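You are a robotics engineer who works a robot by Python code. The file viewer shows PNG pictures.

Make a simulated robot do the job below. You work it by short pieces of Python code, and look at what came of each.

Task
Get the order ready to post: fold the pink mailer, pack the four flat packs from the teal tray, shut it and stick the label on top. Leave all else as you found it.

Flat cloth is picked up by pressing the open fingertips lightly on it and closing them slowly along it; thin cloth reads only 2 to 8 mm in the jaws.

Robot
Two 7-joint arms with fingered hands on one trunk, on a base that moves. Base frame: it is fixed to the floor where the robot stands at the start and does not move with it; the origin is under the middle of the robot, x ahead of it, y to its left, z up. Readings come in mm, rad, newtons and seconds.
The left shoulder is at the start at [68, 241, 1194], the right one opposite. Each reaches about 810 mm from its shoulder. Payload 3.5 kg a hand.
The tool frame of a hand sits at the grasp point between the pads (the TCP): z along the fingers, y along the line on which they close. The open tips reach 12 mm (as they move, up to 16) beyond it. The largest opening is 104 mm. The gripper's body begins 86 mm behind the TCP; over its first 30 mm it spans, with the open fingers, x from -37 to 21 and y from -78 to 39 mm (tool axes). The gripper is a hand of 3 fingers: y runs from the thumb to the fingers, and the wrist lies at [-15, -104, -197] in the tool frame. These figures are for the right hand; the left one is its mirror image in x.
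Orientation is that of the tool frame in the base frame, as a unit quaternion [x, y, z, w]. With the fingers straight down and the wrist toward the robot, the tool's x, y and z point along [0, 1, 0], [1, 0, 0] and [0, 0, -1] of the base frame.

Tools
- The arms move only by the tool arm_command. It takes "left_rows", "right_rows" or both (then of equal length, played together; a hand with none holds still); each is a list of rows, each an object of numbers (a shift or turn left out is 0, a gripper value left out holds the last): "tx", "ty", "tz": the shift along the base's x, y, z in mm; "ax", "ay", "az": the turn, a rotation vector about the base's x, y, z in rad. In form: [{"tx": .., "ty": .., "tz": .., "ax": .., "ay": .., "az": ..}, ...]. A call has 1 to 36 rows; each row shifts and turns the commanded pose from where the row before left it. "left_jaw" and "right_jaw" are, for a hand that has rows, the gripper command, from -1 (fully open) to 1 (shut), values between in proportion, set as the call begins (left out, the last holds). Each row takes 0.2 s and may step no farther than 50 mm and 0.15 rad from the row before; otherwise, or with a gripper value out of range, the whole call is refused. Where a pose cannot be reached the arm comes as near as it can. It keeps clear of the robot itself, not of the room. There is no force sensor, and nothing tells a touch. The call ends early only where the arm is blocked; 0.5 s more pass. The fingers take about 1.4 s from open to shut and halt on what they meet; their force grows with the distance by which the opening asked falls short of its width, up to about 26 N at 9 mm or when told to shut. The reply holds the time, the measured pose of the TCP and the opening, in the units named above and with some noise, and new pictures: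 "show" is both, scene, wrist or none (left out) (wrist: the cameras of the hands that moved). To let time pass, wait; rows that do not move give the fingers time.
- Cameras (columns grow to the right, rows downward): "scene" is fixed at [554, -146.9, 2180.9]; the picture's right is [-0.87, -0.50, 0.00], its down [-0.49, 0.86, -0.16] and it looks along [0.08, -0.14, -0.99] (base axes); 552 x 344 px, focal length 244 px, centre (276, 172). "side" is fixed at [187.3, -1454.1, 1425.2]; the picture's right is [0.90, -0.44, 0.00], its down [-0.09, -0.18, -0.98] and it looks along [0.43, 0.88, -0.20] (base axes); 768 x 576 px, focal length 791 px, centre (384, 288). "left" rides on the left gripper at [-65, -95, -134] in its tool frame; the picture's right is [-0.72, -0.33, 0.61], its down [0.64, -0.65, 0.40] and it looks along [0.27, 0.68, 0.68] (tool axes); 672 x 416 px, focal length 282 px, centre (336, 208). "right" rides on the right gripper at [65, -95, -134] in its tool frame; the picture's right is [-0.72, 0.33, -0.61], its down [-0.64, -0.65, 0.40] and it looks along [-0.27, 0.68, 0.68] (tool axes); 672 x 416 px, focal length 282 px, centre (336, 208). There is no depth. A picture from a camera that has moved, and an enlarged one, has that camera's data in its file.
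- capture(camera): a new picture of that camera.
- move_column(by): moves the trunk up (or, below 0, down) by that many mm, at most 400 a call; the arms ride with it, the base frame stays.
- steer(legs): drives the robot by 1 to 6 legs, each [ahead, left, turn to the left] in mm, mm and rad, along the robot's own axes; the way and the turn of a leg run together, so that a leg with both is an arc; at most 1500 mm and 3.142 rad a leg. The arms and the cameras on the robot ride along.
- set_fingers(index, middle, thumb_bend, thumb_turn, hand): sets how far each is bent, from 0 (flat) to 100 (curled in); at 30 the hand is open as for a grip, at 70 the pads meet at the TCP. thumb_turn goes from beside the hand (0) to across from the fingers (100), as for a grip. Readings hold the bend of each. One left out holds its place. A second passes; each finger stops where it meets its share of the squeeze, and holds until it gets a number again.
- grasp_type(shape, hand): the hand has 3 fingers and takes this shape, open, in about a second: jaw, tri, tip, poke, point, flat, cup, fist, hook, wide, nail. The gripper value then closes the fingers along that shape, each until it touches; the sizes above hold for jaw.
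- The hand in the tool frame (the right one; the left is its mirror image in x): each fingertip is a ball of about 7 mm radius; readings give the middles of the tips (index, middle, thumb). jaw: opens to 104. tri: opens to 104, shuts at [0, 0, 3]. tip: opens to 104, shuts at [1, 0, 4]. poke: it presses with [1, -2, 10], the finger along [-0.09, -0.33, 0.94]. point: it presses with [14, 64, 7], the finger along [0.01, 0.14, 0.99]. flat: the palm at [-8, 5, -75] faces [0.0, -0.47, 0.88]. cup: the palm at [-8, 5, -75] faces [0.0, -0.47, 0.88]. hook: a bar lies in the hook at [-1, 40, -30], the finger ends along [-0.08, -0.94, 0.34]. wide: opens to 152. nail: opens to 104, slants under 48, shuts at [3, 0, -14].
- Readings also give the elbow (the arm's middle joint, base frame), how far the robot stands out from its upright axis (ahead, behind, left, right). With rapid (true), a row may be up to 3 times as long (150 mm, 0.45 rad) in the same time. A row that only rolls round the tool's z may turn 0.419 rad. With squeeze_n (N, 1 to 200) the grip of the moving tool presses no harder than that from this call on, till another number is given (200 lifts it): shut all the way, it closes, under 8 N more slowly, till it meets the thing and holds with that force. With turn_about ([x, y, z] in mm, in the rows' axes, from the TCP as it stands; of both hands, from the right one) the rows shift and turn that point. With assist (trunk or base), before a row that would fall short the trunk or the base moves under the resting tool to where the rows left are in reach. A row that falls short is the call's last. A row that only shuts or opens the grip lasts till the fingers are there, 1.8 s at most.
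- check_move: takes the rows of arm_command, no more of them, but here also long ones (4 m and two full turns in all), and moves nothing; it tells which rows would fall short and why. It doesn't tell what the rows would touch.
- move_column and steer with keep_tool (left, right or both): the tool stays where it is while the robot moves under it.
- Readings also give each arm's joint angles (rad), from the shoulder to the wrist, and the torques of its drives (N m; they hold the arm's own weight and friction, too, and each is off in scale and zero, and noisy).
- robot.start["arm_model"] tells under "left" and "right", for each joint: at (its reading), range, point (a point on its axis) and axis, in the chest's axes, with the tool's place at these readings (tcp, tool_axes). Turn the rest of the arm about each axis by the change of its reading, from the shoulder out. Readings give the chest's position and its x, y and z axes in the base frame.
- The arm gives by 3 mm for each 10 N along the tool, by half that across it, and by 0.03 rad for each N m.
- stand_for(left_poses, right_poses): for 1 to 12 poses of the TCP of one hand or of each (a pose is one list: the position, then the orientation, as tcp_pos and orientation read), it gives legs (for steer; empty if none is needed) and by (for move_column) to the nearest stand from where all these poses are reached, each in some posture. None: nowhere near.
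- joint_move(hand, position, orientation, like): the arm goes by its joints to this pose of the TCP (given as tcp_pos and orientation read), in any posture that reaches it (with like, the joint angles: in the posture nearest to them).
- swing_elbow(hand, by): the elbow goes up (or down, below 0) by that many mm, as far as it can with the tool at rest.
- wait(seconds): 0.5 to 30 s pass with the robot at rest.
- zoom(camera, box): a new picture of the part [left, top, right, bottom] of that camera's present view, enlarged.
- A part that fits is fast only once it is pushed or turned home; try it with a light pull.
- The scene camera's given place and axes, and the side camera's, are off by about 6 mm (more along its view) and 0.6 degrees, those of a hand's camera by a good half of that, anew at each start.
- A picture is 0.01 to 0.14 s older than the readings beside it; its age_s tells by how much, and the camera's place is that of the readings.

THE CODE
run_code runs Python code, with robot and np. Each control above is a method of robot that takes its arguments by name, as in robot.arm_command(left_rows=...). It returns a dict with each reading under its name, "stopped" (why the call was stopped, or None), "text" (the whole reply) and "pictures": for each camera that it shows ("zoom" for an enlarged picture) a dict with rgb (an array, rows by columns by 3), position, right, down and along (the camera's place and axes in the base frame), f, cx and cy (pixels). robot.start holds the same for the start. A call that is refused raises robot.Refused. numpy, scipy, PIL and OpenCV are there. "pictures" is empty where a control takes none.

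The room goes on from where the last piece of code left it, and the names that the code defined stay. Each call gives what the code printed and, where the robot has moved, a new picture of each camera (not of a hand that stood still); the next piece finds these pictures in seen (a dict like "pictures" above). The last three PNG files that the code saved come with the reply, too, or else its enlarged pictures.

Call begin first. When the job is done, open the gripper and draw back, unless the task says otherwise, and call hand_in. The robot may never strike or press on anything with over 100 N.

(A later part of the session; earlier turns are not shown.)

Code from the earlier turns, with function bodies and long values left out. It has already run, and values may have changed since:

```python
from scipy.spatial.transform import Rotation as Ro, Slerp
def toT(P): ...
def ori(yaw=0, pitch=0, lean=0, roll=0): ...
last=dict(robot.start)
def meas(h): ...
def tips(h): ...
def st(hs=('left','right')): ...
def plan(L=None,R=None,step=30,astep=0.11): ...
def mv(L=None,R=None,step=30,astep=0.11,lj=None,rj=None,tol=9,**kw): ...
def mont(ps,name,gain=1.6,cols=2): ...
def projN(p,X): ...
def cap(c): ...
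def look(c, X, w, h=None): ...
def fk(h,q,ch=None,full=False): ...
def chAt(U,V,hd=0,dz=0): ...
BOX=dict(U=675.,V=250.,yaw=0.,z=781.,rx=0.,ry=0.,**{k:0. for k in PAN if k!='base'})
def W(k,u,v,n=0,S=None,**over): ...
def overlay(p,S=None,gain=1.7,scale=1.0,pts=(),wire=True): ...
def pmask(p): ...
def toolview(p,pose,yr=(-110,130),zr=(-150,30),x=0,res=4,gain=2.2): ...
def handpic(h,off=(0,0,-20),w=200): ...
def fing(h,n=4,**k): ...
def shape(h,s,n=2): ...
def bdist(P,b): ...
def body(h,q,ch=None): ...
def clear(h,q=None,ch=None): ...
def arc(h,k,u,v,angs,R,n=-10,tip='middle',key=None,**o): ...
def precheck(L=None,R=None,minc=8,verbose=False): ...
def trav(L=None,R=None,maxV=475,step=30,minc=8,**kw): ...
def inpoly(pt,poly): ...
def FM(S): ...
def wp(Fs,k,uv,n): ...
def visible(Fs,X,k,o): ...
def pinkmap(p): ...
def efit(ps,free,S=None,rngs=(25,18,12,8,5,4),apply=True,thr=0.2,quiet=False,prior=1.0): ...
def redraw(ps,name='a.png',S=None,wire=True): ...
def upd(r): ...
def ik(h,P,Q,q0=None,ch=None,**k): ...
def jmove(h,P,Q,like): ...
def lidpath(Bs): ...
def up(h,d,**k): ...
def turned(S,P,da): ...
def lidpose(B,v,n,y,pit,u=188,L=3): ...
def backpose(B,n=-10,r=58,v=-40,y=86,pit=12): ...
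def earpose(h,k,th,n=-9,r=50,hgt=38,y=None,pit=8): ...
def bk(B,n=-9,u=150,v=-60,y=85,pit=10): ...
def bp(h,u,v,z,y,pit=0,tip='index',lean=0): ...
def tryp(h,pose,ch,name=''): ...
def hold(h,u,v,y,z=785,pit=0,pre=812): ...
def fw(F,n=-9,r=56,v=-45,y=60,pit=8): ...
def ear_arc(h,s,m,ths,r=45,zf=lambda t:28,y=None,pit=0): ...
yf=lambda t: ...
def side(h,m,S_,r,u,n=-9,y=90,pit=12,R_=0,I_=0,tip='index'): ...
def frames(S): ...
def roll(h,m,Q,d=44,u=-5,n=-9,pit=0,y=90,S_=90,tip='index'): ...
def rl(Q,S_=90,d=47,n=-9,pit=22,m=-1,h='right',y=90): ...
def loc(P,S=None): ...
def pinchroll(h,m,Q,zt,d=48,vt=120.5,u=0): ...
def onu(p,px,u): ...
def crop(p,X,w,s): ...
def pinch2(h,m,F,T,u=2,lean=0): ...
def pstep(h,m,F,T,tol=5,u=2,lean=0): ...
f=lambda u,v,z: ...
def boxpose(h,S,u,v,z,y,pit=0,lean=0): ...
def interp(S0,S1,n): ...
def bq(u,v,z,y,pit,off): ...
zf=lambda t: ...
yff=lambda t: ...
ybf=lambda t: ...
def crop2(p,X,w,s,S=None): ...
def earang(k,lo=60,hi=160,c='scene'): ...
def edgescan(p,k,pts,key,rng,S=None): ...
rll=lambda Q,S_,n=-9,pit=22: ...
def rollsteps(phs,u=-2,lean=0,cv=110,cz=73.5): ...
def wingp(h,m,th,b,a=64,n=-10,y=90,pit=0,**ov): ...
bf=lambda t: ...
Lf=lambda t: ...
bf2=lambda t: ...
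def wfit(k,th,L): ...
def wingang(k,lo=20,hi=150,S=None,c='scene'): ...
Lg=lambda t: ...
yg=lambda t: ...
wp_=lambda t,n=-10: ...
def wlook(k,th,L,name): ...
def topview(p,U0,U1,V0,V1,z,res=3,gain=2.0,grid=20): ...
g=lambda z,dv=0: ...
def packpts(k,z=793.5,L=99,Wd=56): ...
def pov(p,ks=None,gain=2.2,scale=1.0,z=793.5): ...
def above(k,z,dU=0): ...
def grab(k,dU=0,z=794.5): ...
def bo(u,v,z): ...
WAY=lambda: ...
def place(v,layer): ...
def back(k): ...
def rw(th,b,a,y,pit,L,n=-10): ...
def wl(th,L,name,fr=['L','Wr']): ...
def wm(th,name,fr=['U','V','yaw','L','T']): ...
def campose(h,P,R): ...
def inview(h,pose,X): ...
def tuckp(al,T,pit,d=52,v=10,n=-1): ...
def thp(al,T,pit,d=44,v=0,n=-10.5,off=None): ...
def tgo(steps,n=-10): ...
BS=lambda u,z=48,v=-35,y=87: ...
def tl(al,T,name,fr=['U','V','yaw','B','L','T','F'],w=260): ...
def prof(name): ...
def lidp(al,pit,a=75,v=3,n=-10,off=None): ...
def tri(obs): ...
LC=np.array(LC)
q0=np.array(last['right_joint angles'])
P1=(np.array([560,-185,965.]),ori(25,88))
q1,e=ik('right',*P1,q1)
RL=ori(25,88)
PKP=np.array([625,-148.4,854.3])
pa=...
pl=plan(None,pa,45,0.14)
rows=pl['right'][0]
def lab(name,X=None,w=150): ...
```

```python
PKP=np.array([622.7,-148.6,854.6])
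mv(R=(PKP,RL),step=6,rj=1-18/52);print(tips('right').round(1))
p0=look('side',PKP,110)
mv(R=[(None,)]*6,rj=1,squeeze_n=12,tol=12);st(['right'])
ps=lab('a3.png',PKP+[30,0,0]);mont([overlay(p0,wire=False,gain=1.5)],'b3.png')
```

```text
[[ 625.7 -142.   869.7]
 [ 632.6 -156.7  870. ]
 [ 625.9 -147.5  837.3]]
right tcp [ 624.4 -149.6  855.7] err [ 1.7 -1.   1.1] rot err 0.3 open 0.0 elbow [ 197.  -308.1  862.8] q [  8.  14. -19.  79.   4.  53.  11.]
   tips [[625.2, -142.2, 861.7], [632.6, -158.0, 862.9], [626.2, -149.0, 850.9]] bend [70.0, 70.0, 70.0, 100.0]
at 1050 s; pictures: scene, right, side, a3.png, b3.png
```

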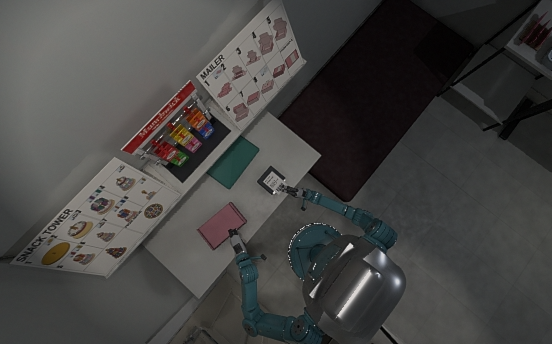

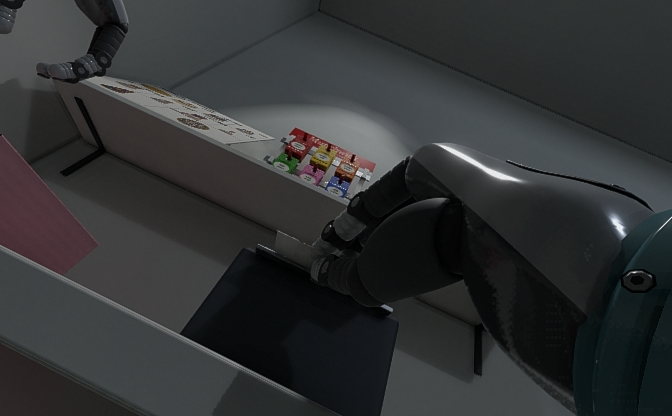

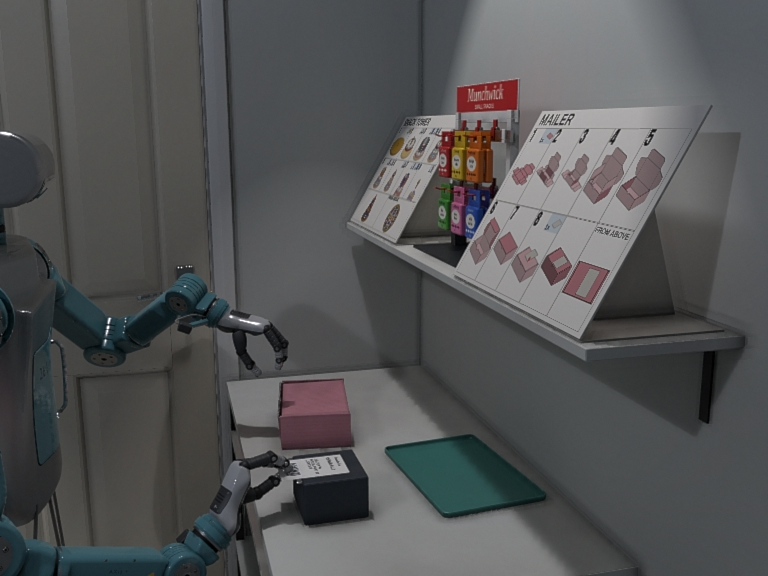

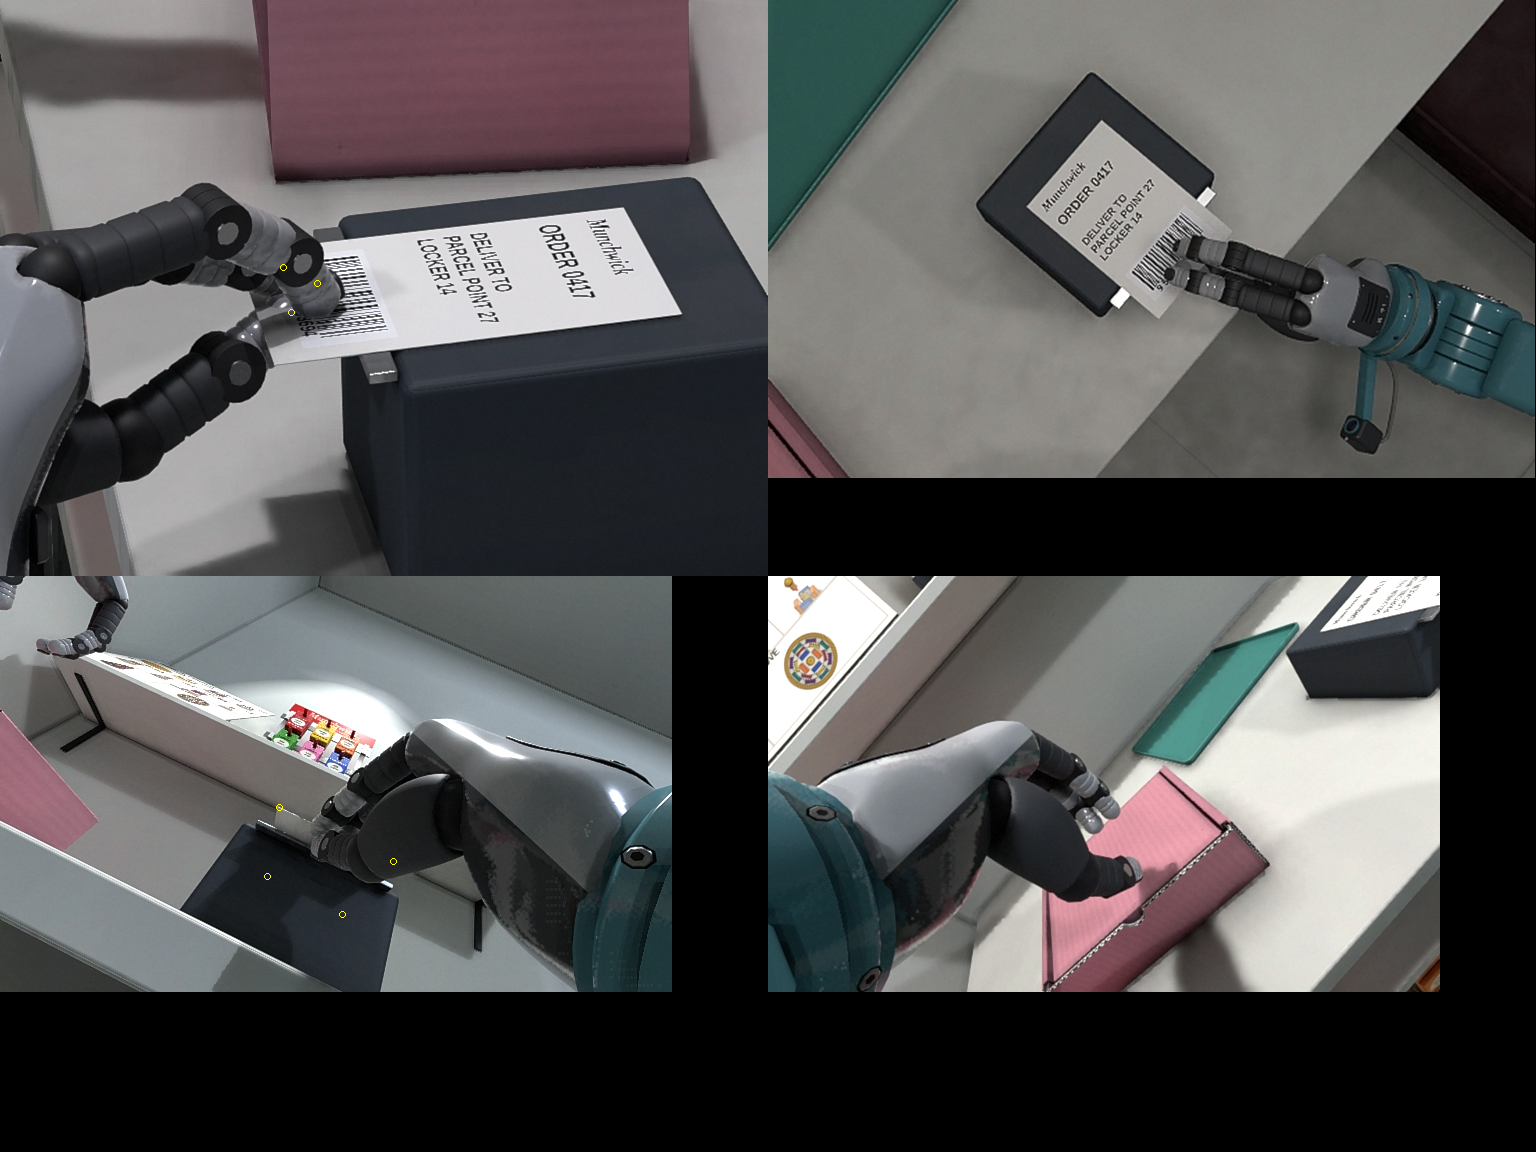

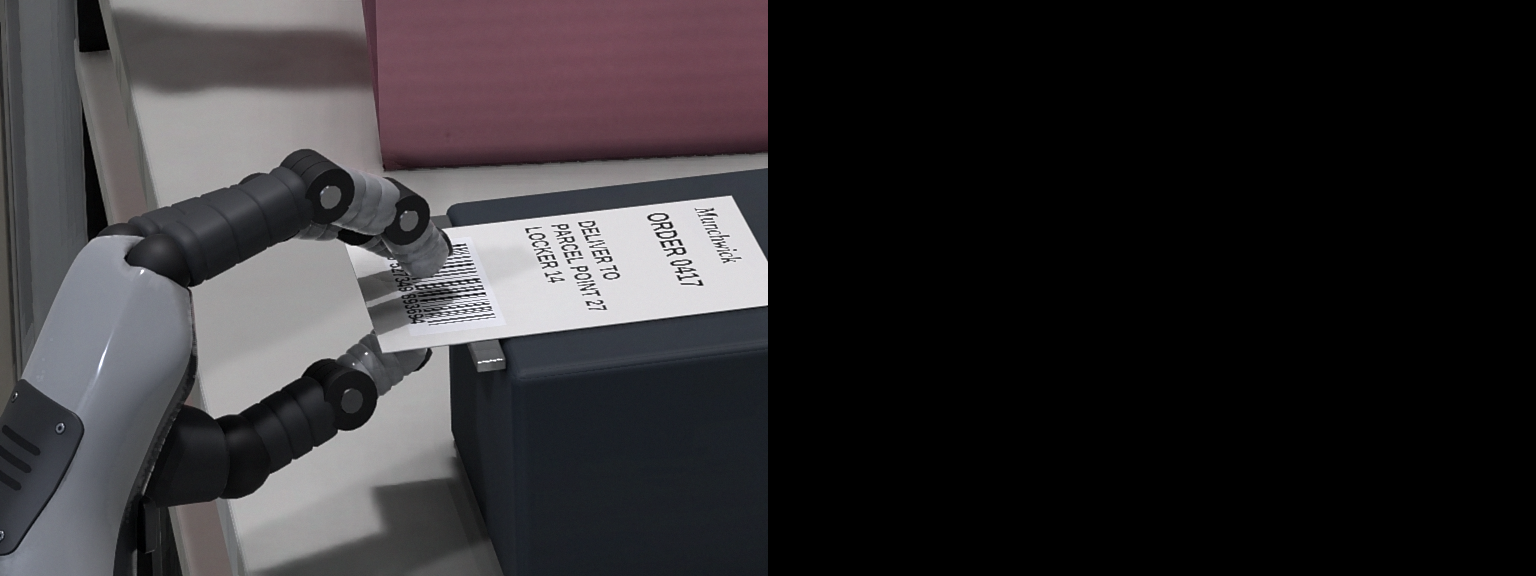

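```python
mv(R=(PKP+[0,0,-1.2],RL),step=2,tol=12)
mv(R=(PKP+[-12,0,1],RL),step=2,tol=14);st(['right'])
ps=lab('a3.png',PKP+[30,0,0])
```

```text
right tcp [ 617.2 -148.7  855.5] err [ 6.5 -0.1 -0.1] rot err 0.4 open 0.0 elbow [ 190.3 -309.5  864.4] q [  6.  14. -18.  81.   4.  52.  11.]
   tips [[620.0, -141.5, 861.5], [625.4, -157.2, 862.7], [619.0, -148.9, 850.3]] bend [69.0, 70.0, 71.0, 100.0]
at 1052 s; pictures: scene, right, side, a3.png
```

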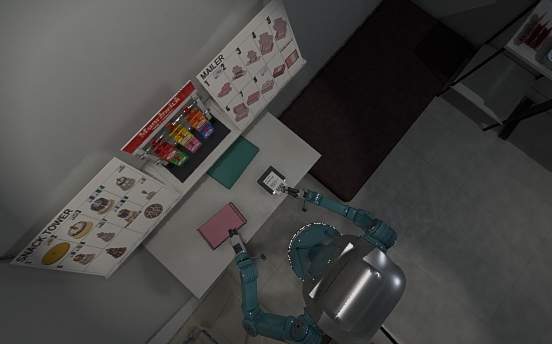

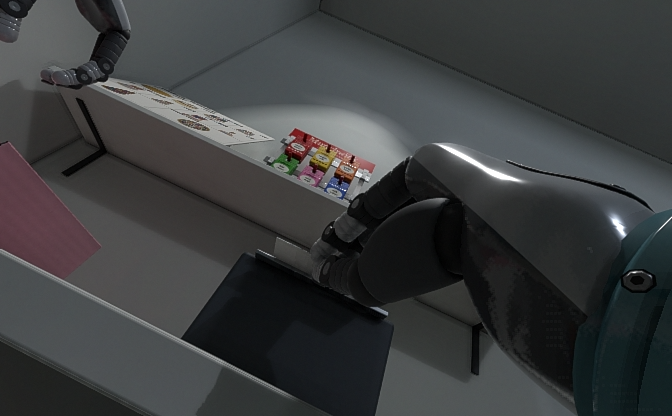

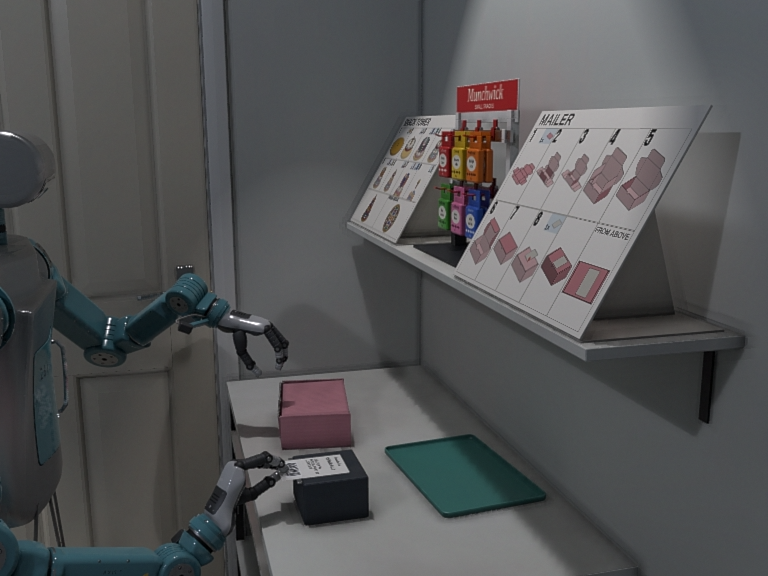

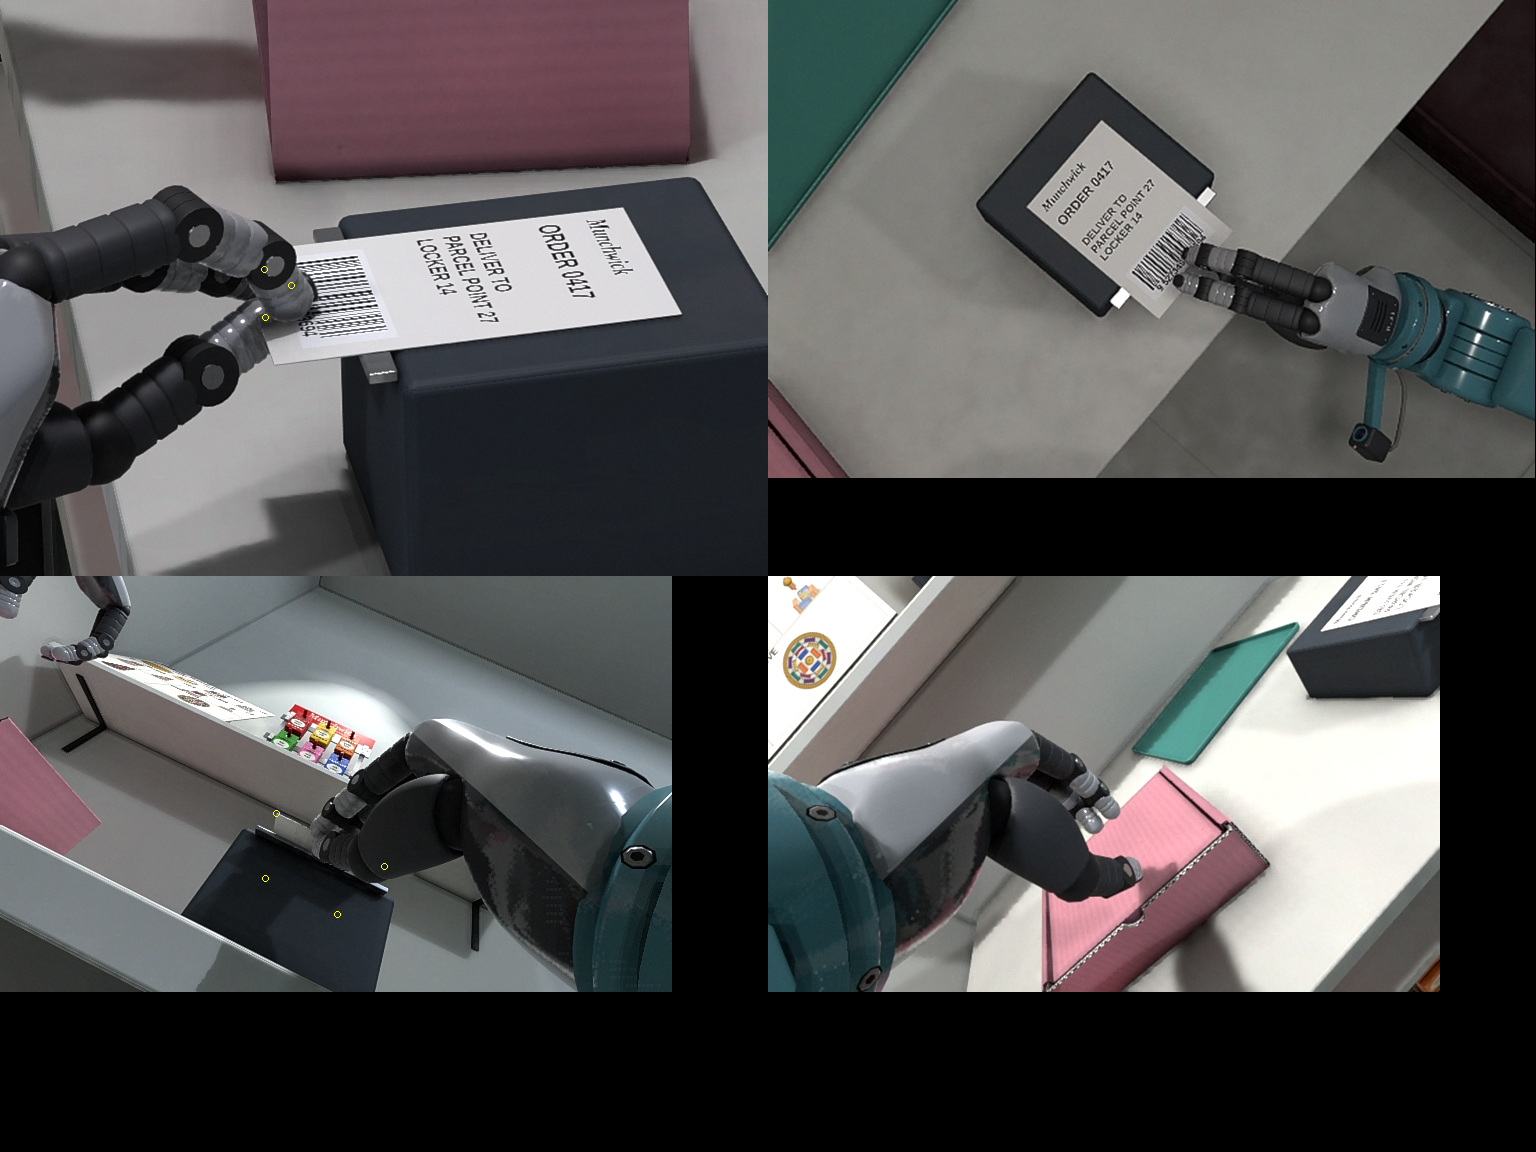

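```python
mv(R=(PKP+[-7,0,0],RL),step=3,tol=14)
mv(R=[(None,)]*3,rj=1-16/52,tol=14)
PKP=np.array([624.5,-148.6,853.6])
mv(R=(PKP,RL),step=4);print(tips('right').round(1))
mv(R=[(None,)]*6,rj=1,squeeze_n=12,tol=12);print(tips('right').round(1))
mv(R=(PKP+[0,0,8],RL),step=1.5,tol=14);st(['right'])
ps=lab('a3.png',PKP+[30,0,0])
```

```text
[[ 626.5 -141.5  866.8]
 [ 633.3 -156.5  865.9]
 [ 627.4 -147.6  836.9]]
[[ 627.7 -144.2  860.6]
 [ 634.9 -158.2  861.1]
 [ 627.7 -148.5  850.4]]
right tcp [ 626.4 -149.   861. ] err [ 1.9 -0.4 -0.6] rot err 0.3 open 0.0 elbow [ 196.7 -309.8  859. ] q [  8.  14. -18.  81.   4.  51.  11.]
   tips [[627.7, -142.0, 866.7], [635.5, -157.2, 867.4], [629.0, -148.4, 856.0]] bend [70.0, 70.0, 71.0, 100.0]
at 1059 s; pictures: scene, right, side, a3.png
```

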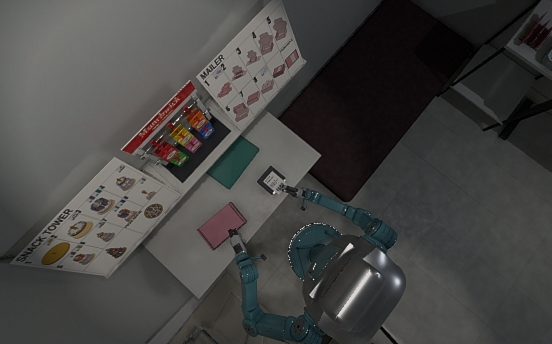

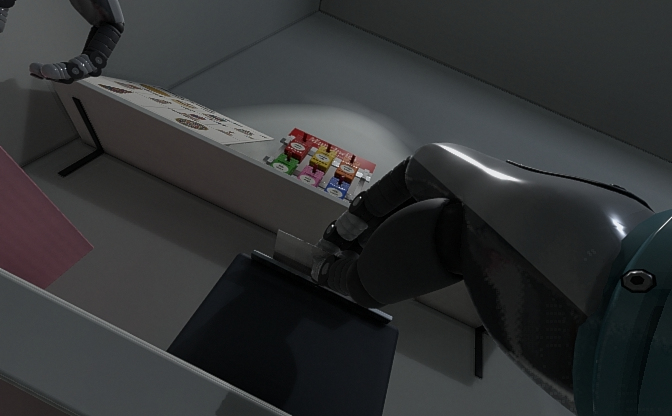

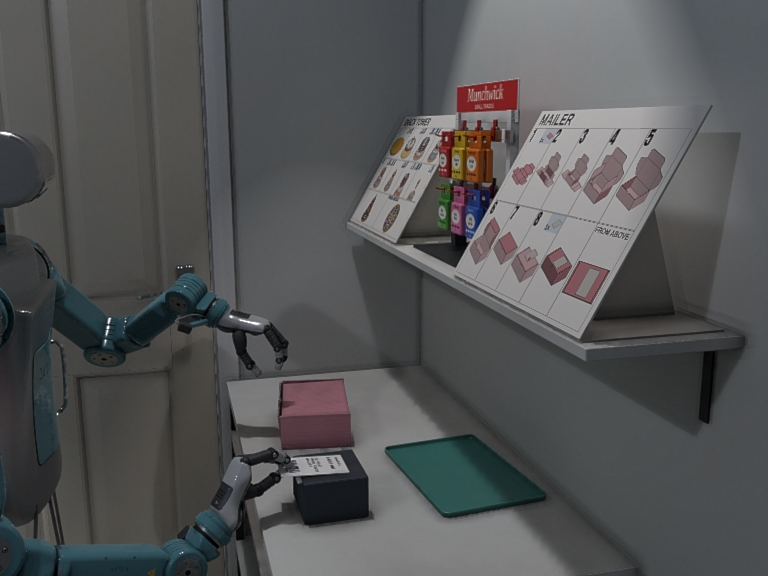

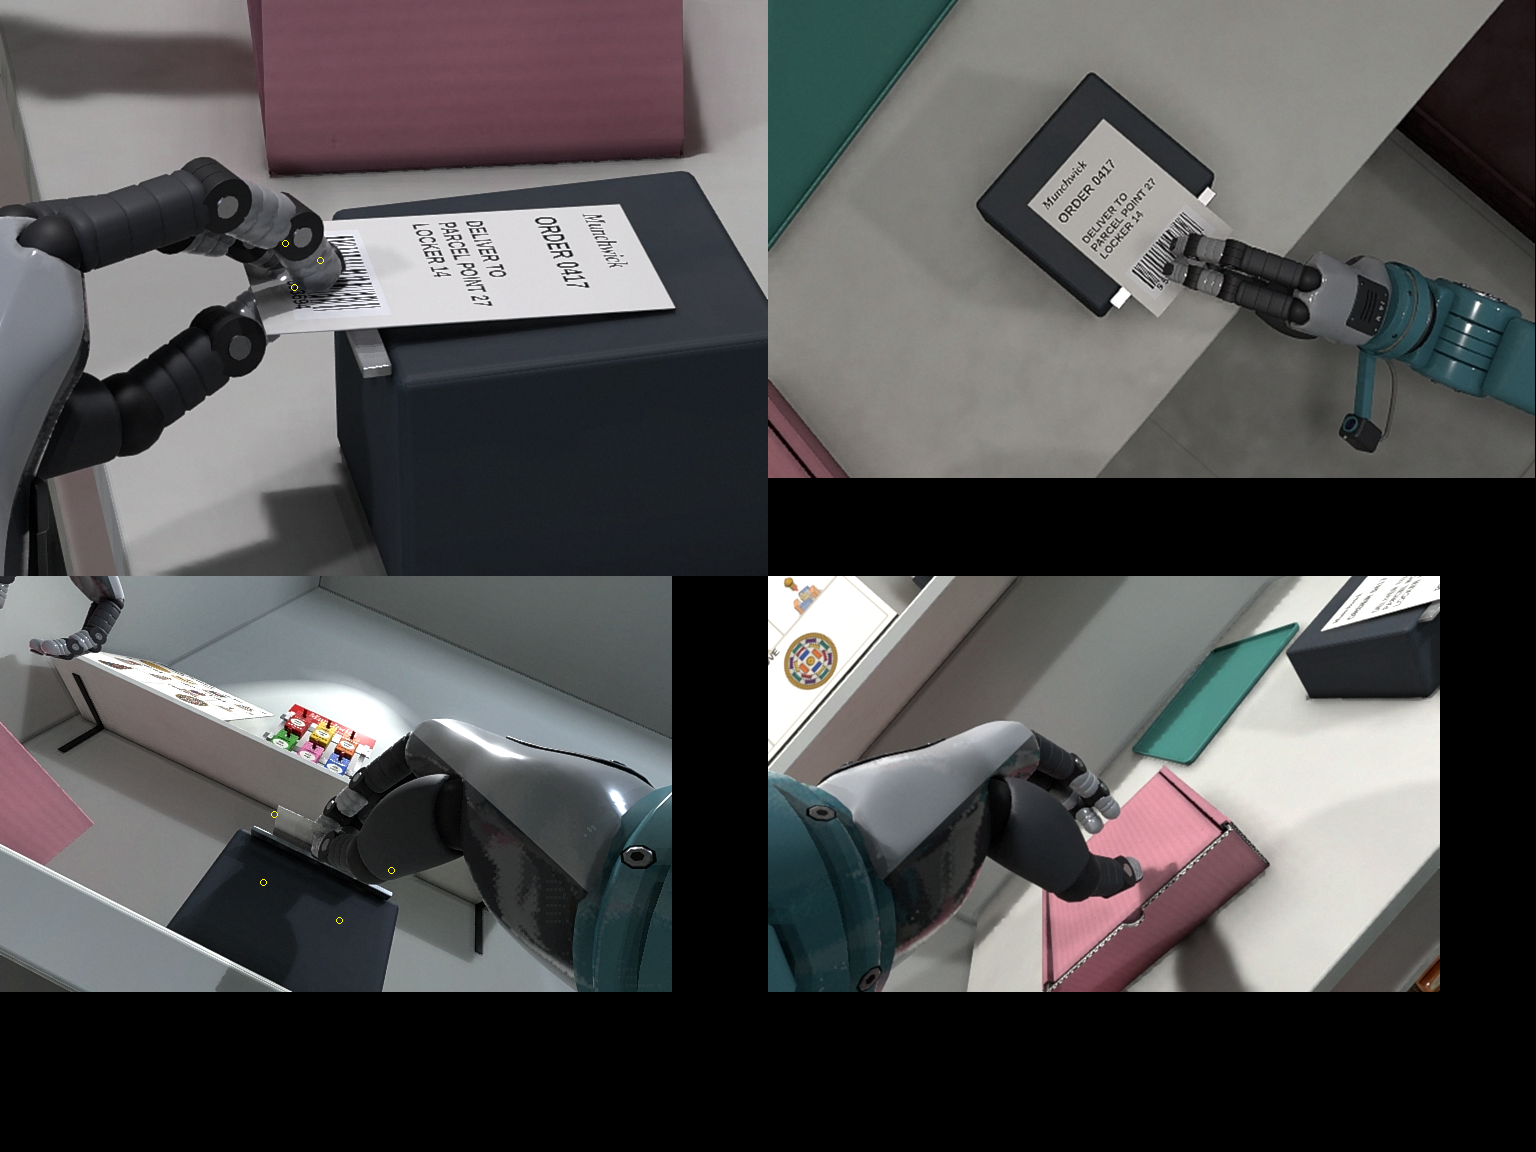

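```python
mv(R=(PKP+[1,0,28],RL),step=2.5,tol=14);st(['right'])
ps=lab('a3.png',PKP+[35,0,15])
```

```text
right tcp [ 627.  -149.   880.3] err [ 1.5 -0.4 -1.3] rot err 0.3 open 0.0 elbow [ 190.2 -314.6  865.9] q [  7.  15. -18.  86.   4.  47.  11.]
   tips [[628.4, -142.0, 886.0], [636.1, -157.2, 886.7], [629.6, -148.4, 875.3]] bend [70.0, 70.0, 71.0, 100.0]
at 1061 s; pictures: scene, right, side, a3.png
```

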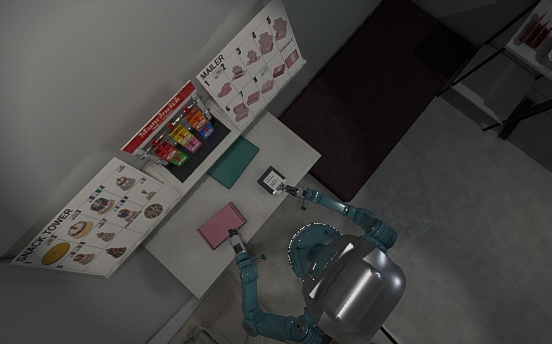

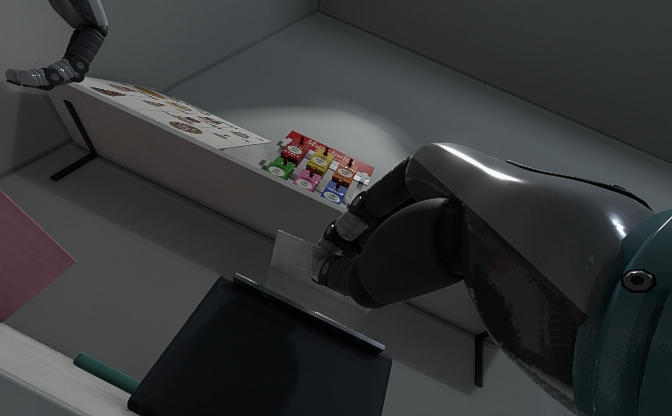

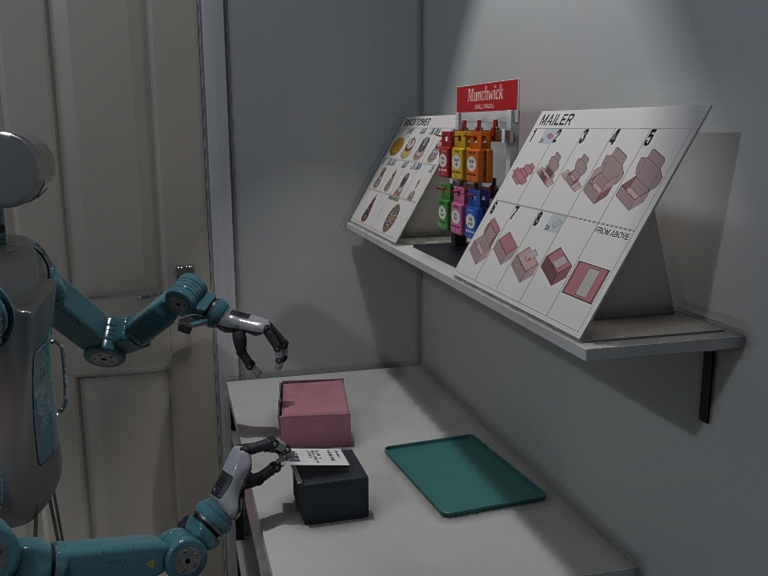

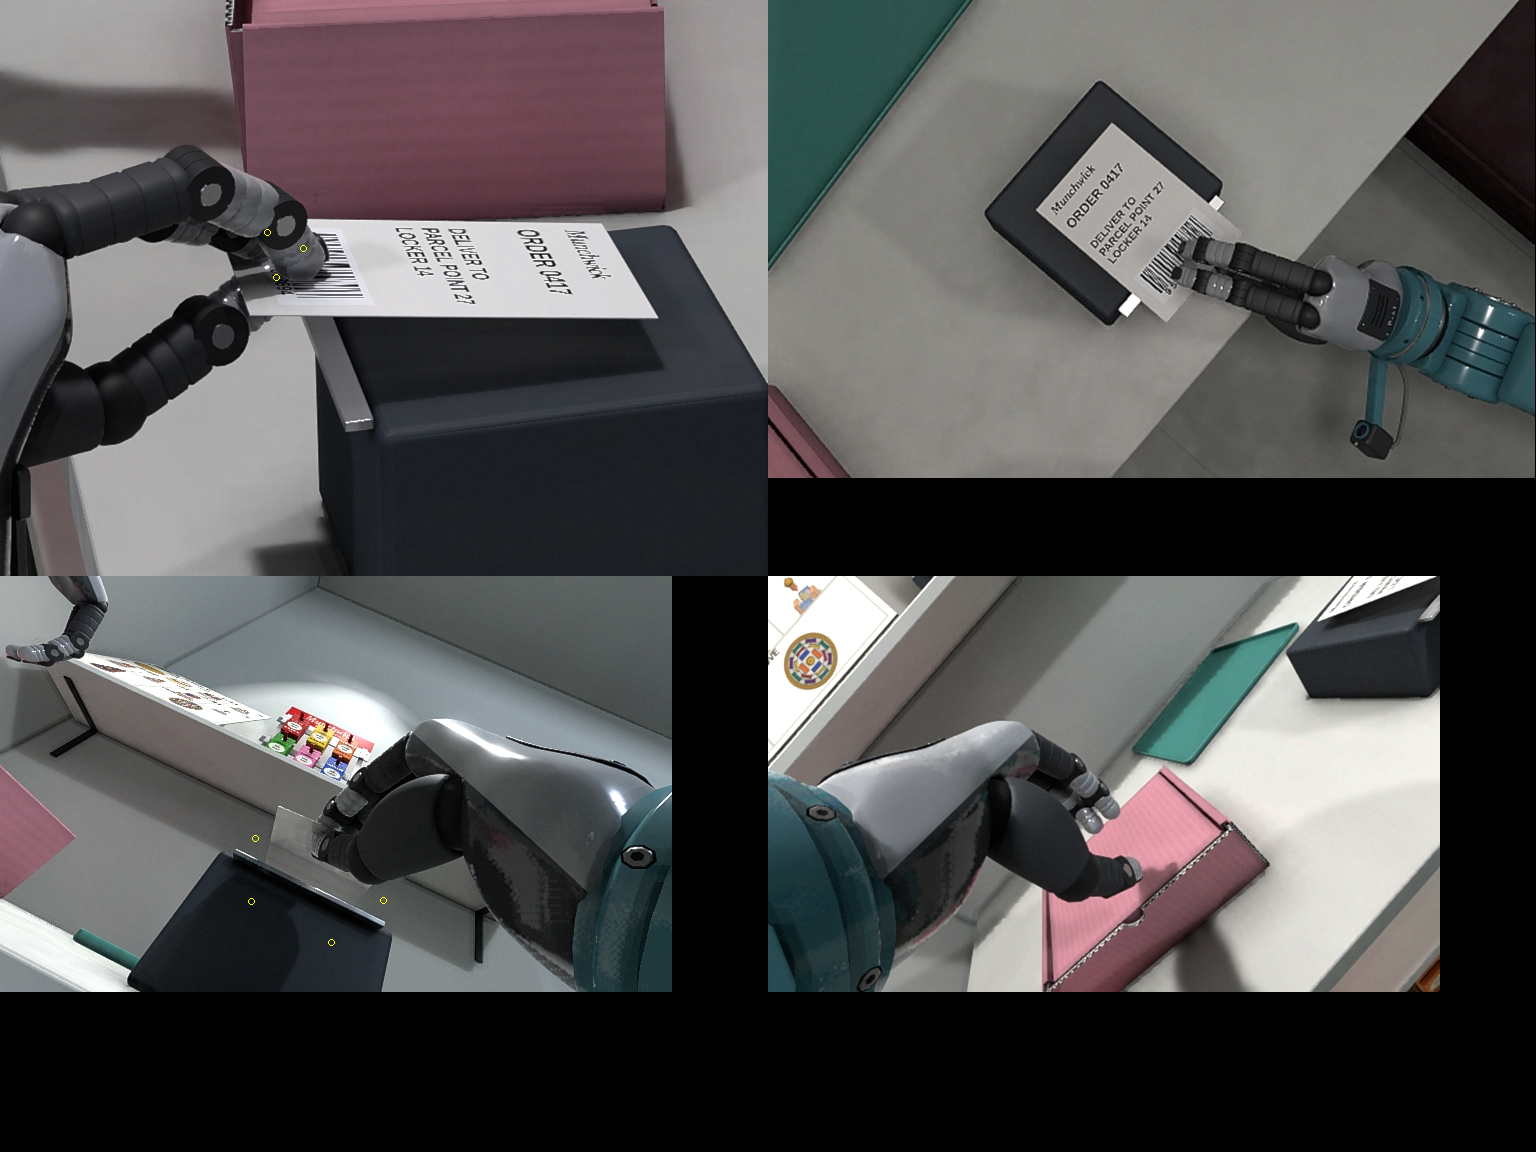

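```python
mv(R=(PKP+[3,0,75],RL),step=8,tol=14);upd(robot.wait(seconds=1.5));st(['right'])
ps=lab('a3.png',PKP+[45,0,65])
```

```text
right tcp [ 628.1 -151.3  926.4] err [ 0.6 -2.7 -2.2] rot err 0.5 open 0.0 elbow [ 185.3 -320.8  865.4] q [  5.  17. -16.  97.   5.  38.  12.]
   tips [[629.5, -144.3, 932.1], [637.2, -159.6, 932.8], [630.8, -150.7, 921.4]] bend [70.0, 70.0, 71.0, 100.0]
at 1064 s; pictures: scene, right, side, a3.png
```

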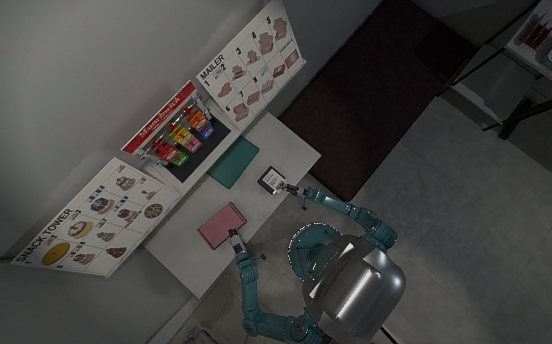

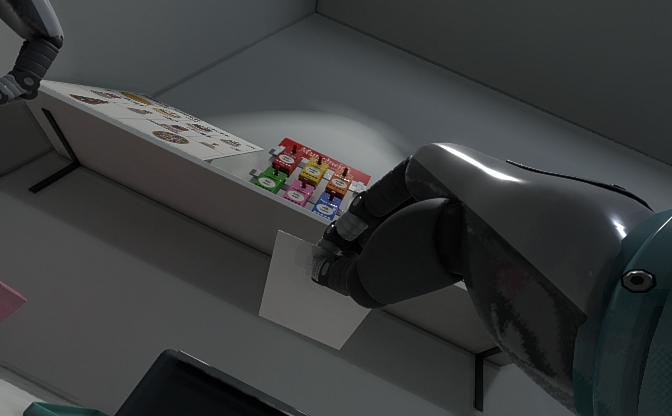

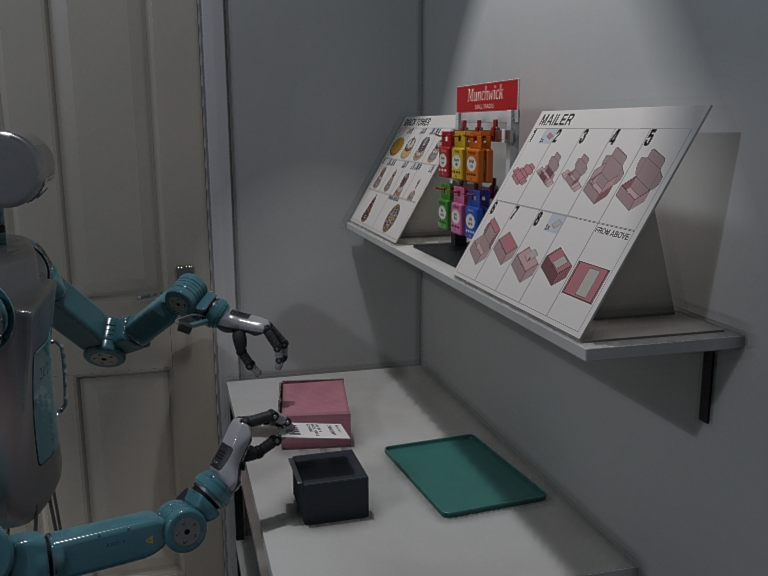

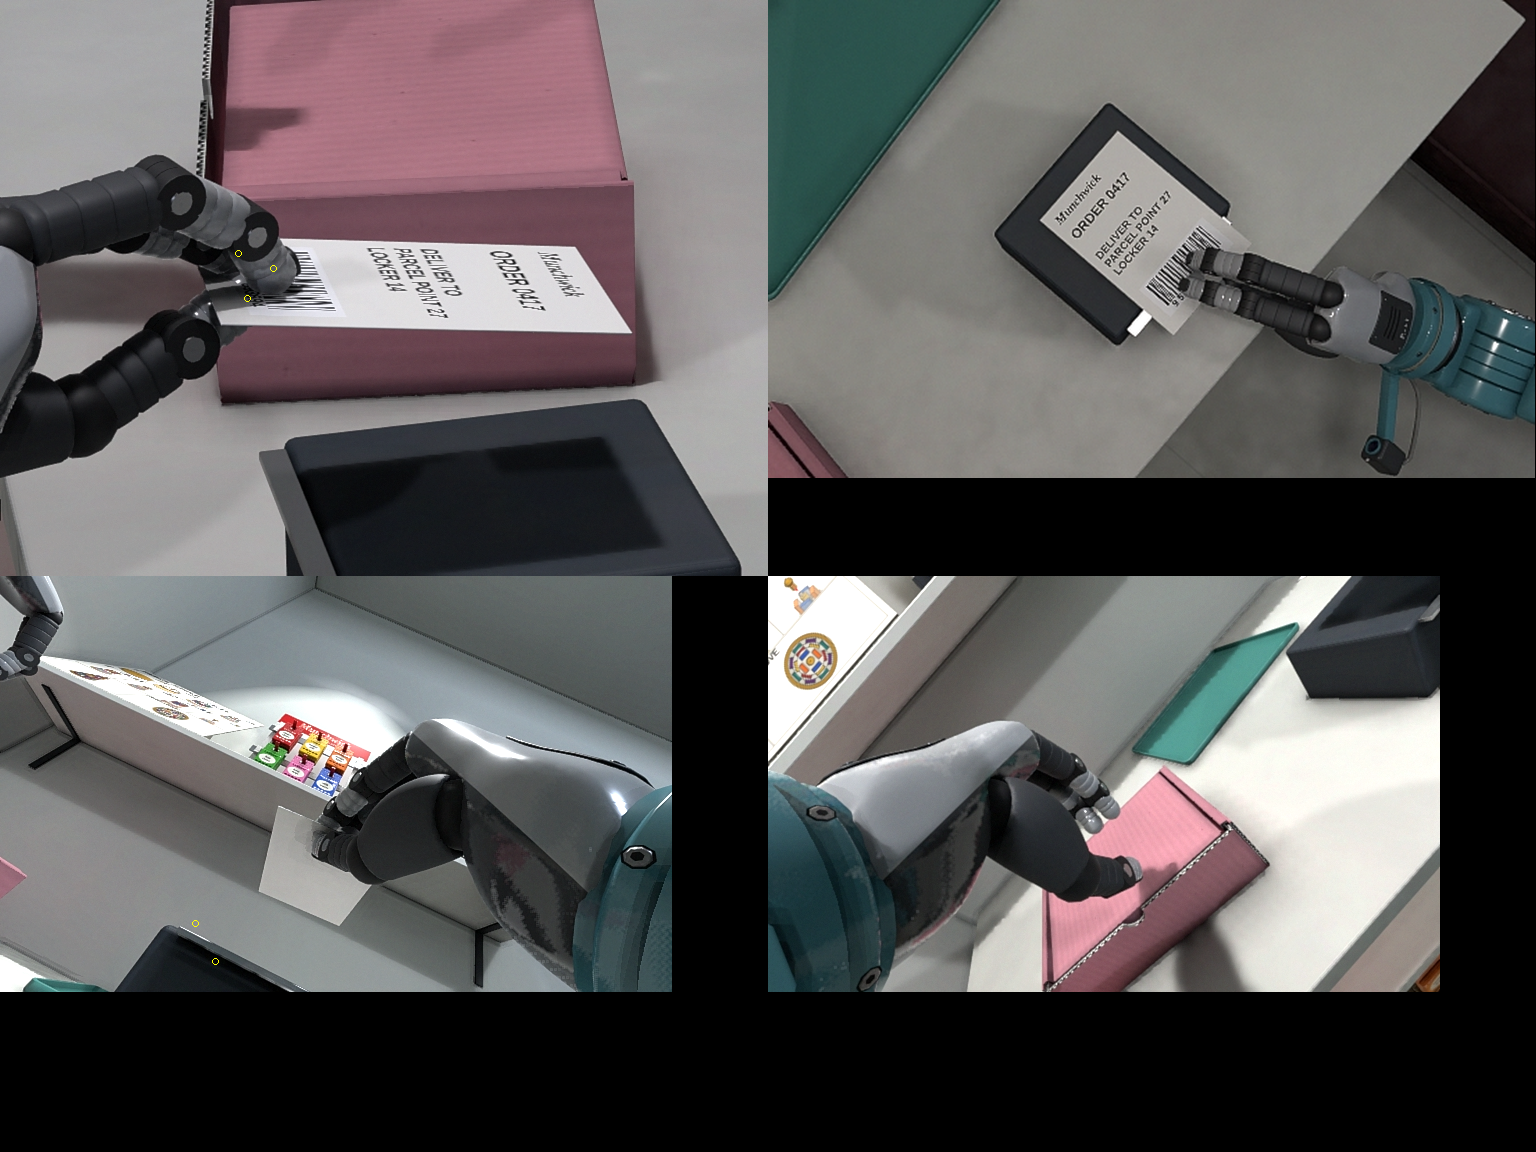

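```python
from scipy.optimize import least_squares
LQ=np.array([[-56.75,37.5,0],[-56.75,-37.5,0],[56.75,-37.5,0],[56.75,37.5,0]])
def labfit(obs,x0):
    def C(x): return x[:3]+LQ@Ro.from_euler('xyz',x[3:],degrees=True).as_matrix().T
    def res(x):
        c=C(x);out=[]
        for p,i,u,v in obs:
            a,z=projN(p,c[i]);out+=list((a-[u,v])*z/p['f'])
        return np.array(out)
    r=least_squares(res,x0);print('label',r.x.round(1),'rms %.2f'%np.sqrt((r.fun**2).mean()));return r.x
sc=lambda u,v:((u-768)/1.39,v/1.39)
x=labfit([(ps[0],3,575,247),(ps[0],2,631,333),(ps[0],1,221,324),(ps[1],0,*sc(1173,334)),(ps[1],1,*sc(1250,243)),(ps[1],2,*sc(1117,131)),(ps[1],3,*sc(1040,217))],np.array([672,-150,920,0,8,0.]))
def setlab(x):
    global LP,LR
    P,R=meas('right');LP=R.T@(x[:3]-P);LR=R.T@Ro.from_euler('xyz',x[3:],degrees=True).as_matrix()
setlab(x);print(LP.round(1))
def labc(pose=None):
    P,R=pose or meas('right');return P+(LP+LQ@LR.T)@R.T
print(projN(ps[2],labc())[0].round(1),'seen (277,230) - (338,349) (259,315)')
upd(robot.swing_elbow(hand='left',by=-50));print(toT(last['left_elbow']))
ch=chAt(220,60,5);print(clear('left',None,ch),clear('right',None,ch))
for s in np.linspace(0,1,5): print(clear('left',None,chAt(102+118*s,-2+62*s,5)),clear('right',None,chAt(102+118*s,-2+62*s,5)))
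```

```text
label [ 675.6 -149.9  920.5   -2.4    7.4   -0.6] rms 0.46
[-18.5  -4.4  43.9]
[[278.9 229.6]
 [394.6 279.4]
 [339.4 349.9]
 [259.6 314.9]] seen (277,230) - (338,349) (259,315)
[298.7 338.3 905.3]
(100, 'handle', 'elbow') (-40, 'printer', 'wrist')
(173, 'handle', 'elbow') (53, 'printer', 'palm')
(149, 'handle', 'elbow') (26, 'printer', 'wrist')
(129, 'handle', 'elbow') (-3, 'printer', 'wrist')
(113, 'handle', 'elbow') (-25, 'printer', 'wrist')
(100, 'handle', 'elbow') (-40, 'printer', 'wrist')
at 1065 s; pictures: scene, side
```

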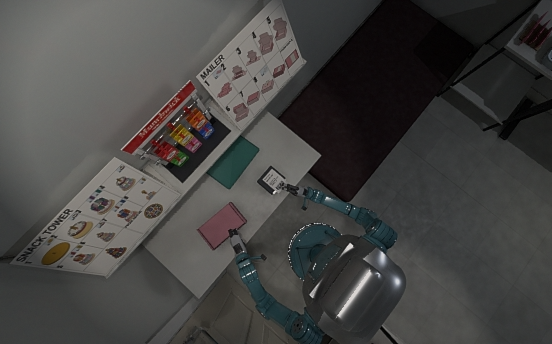

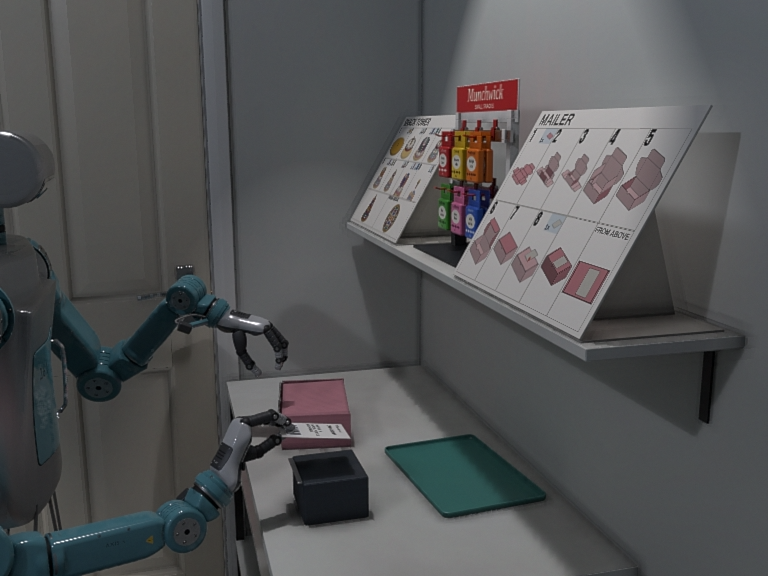

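```python
def labpose(beta,dz=0,uf=56.6,v=0,zl=72.8):
    Rb=Ro.from_euler('z',BOX['yaw'],degrees=True).as_matrix();Rl=Rb@Ro.from_euler('y',beta,degrees=True).as_matrix()
    c=W('base',uf,v,zl+dz)-Rl@[56.75,0,0];R=Rl@LR.T
    return (c-R@LP,R)
G=labpose(20);print(loc(G[0]).round(1),G[1].round(2))
Rz5=Ro.from_euler('z',-5,degrees=True).as_matrix()
mv(L=(np.array([640,260,960.]),ori(-15,20)),step=20)
pa=[(np.array([620,-120,950.]),ori(22,82)),(np.array([600,-10,955.]),Rz5@G[1])]
precheck(R=pa,verbose=True)
mv(R=pa,step=12,astep=0.05);st()
for s in np.linspace(0,1,5): print(clear('left',None,chAt(102+118*s,-2+62*s,5)),clear('right',None,chAt(102+118*s,-2+62*s,5)))
p=cap('right');mont([overlay(p,wire=False,gain=1.8,pts=labc())],'a3.png')
```

```text
[[-41.7  -1.9 108.2]] [[-0.3  0.2  0.9]
 [ 1.  -0.1  0.3]
 [ 0.1  1.  -0.2]]
right min clear (77, 'printer', 'palm') margin 3 end elbow [ 120. -131.  885.] [ -8. -20. -22. 108.  -5.  18. -13.]
left tcp [638.9 258.  958.7] err [-1.1 -2.  -1.3] rot err 0.1 open 30.4 elbow [290.2 388.9 917.5] q [ 28.  30.  -0. 126.  35. -80.   8.]
   tips [[658.9, 247.0, 962.5], [662.6, 263.1, 962.2], [618.9, 263.2, 947.7]] bend [59.0, 59.0, 58.0, 100.0]
right tcp [601.3 -11.7 952.2] err [ 1.3 -1.7 -2.8] rot err 0.3 open 0.0 elbow [ 237.  -291.7  862.5] q [ 18.  13. -56. 108.  82.  51. -76.]
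   tips [[605.5, -5.8, 957.8], [608.5, -21.4, 955.4], [602.1, -11.1, 948.0]] bend [70.0, 70.0, 72.0, 100.0]
(121, 'handle', 'fore') (144, 'table', 'wrist')
(100, 'handle', 'fore') (126, 'table', 'wrist')
(84, 'handle', 'fore') (113, 'table', 'wrist')
(68, 'handle', 'elbow') (102, 'table', 'wrist')
(53, 'handle', 'fore') (87, 'table', 'fore')
at 1071 s; pictures: scene, right, left, side, a3.png
```

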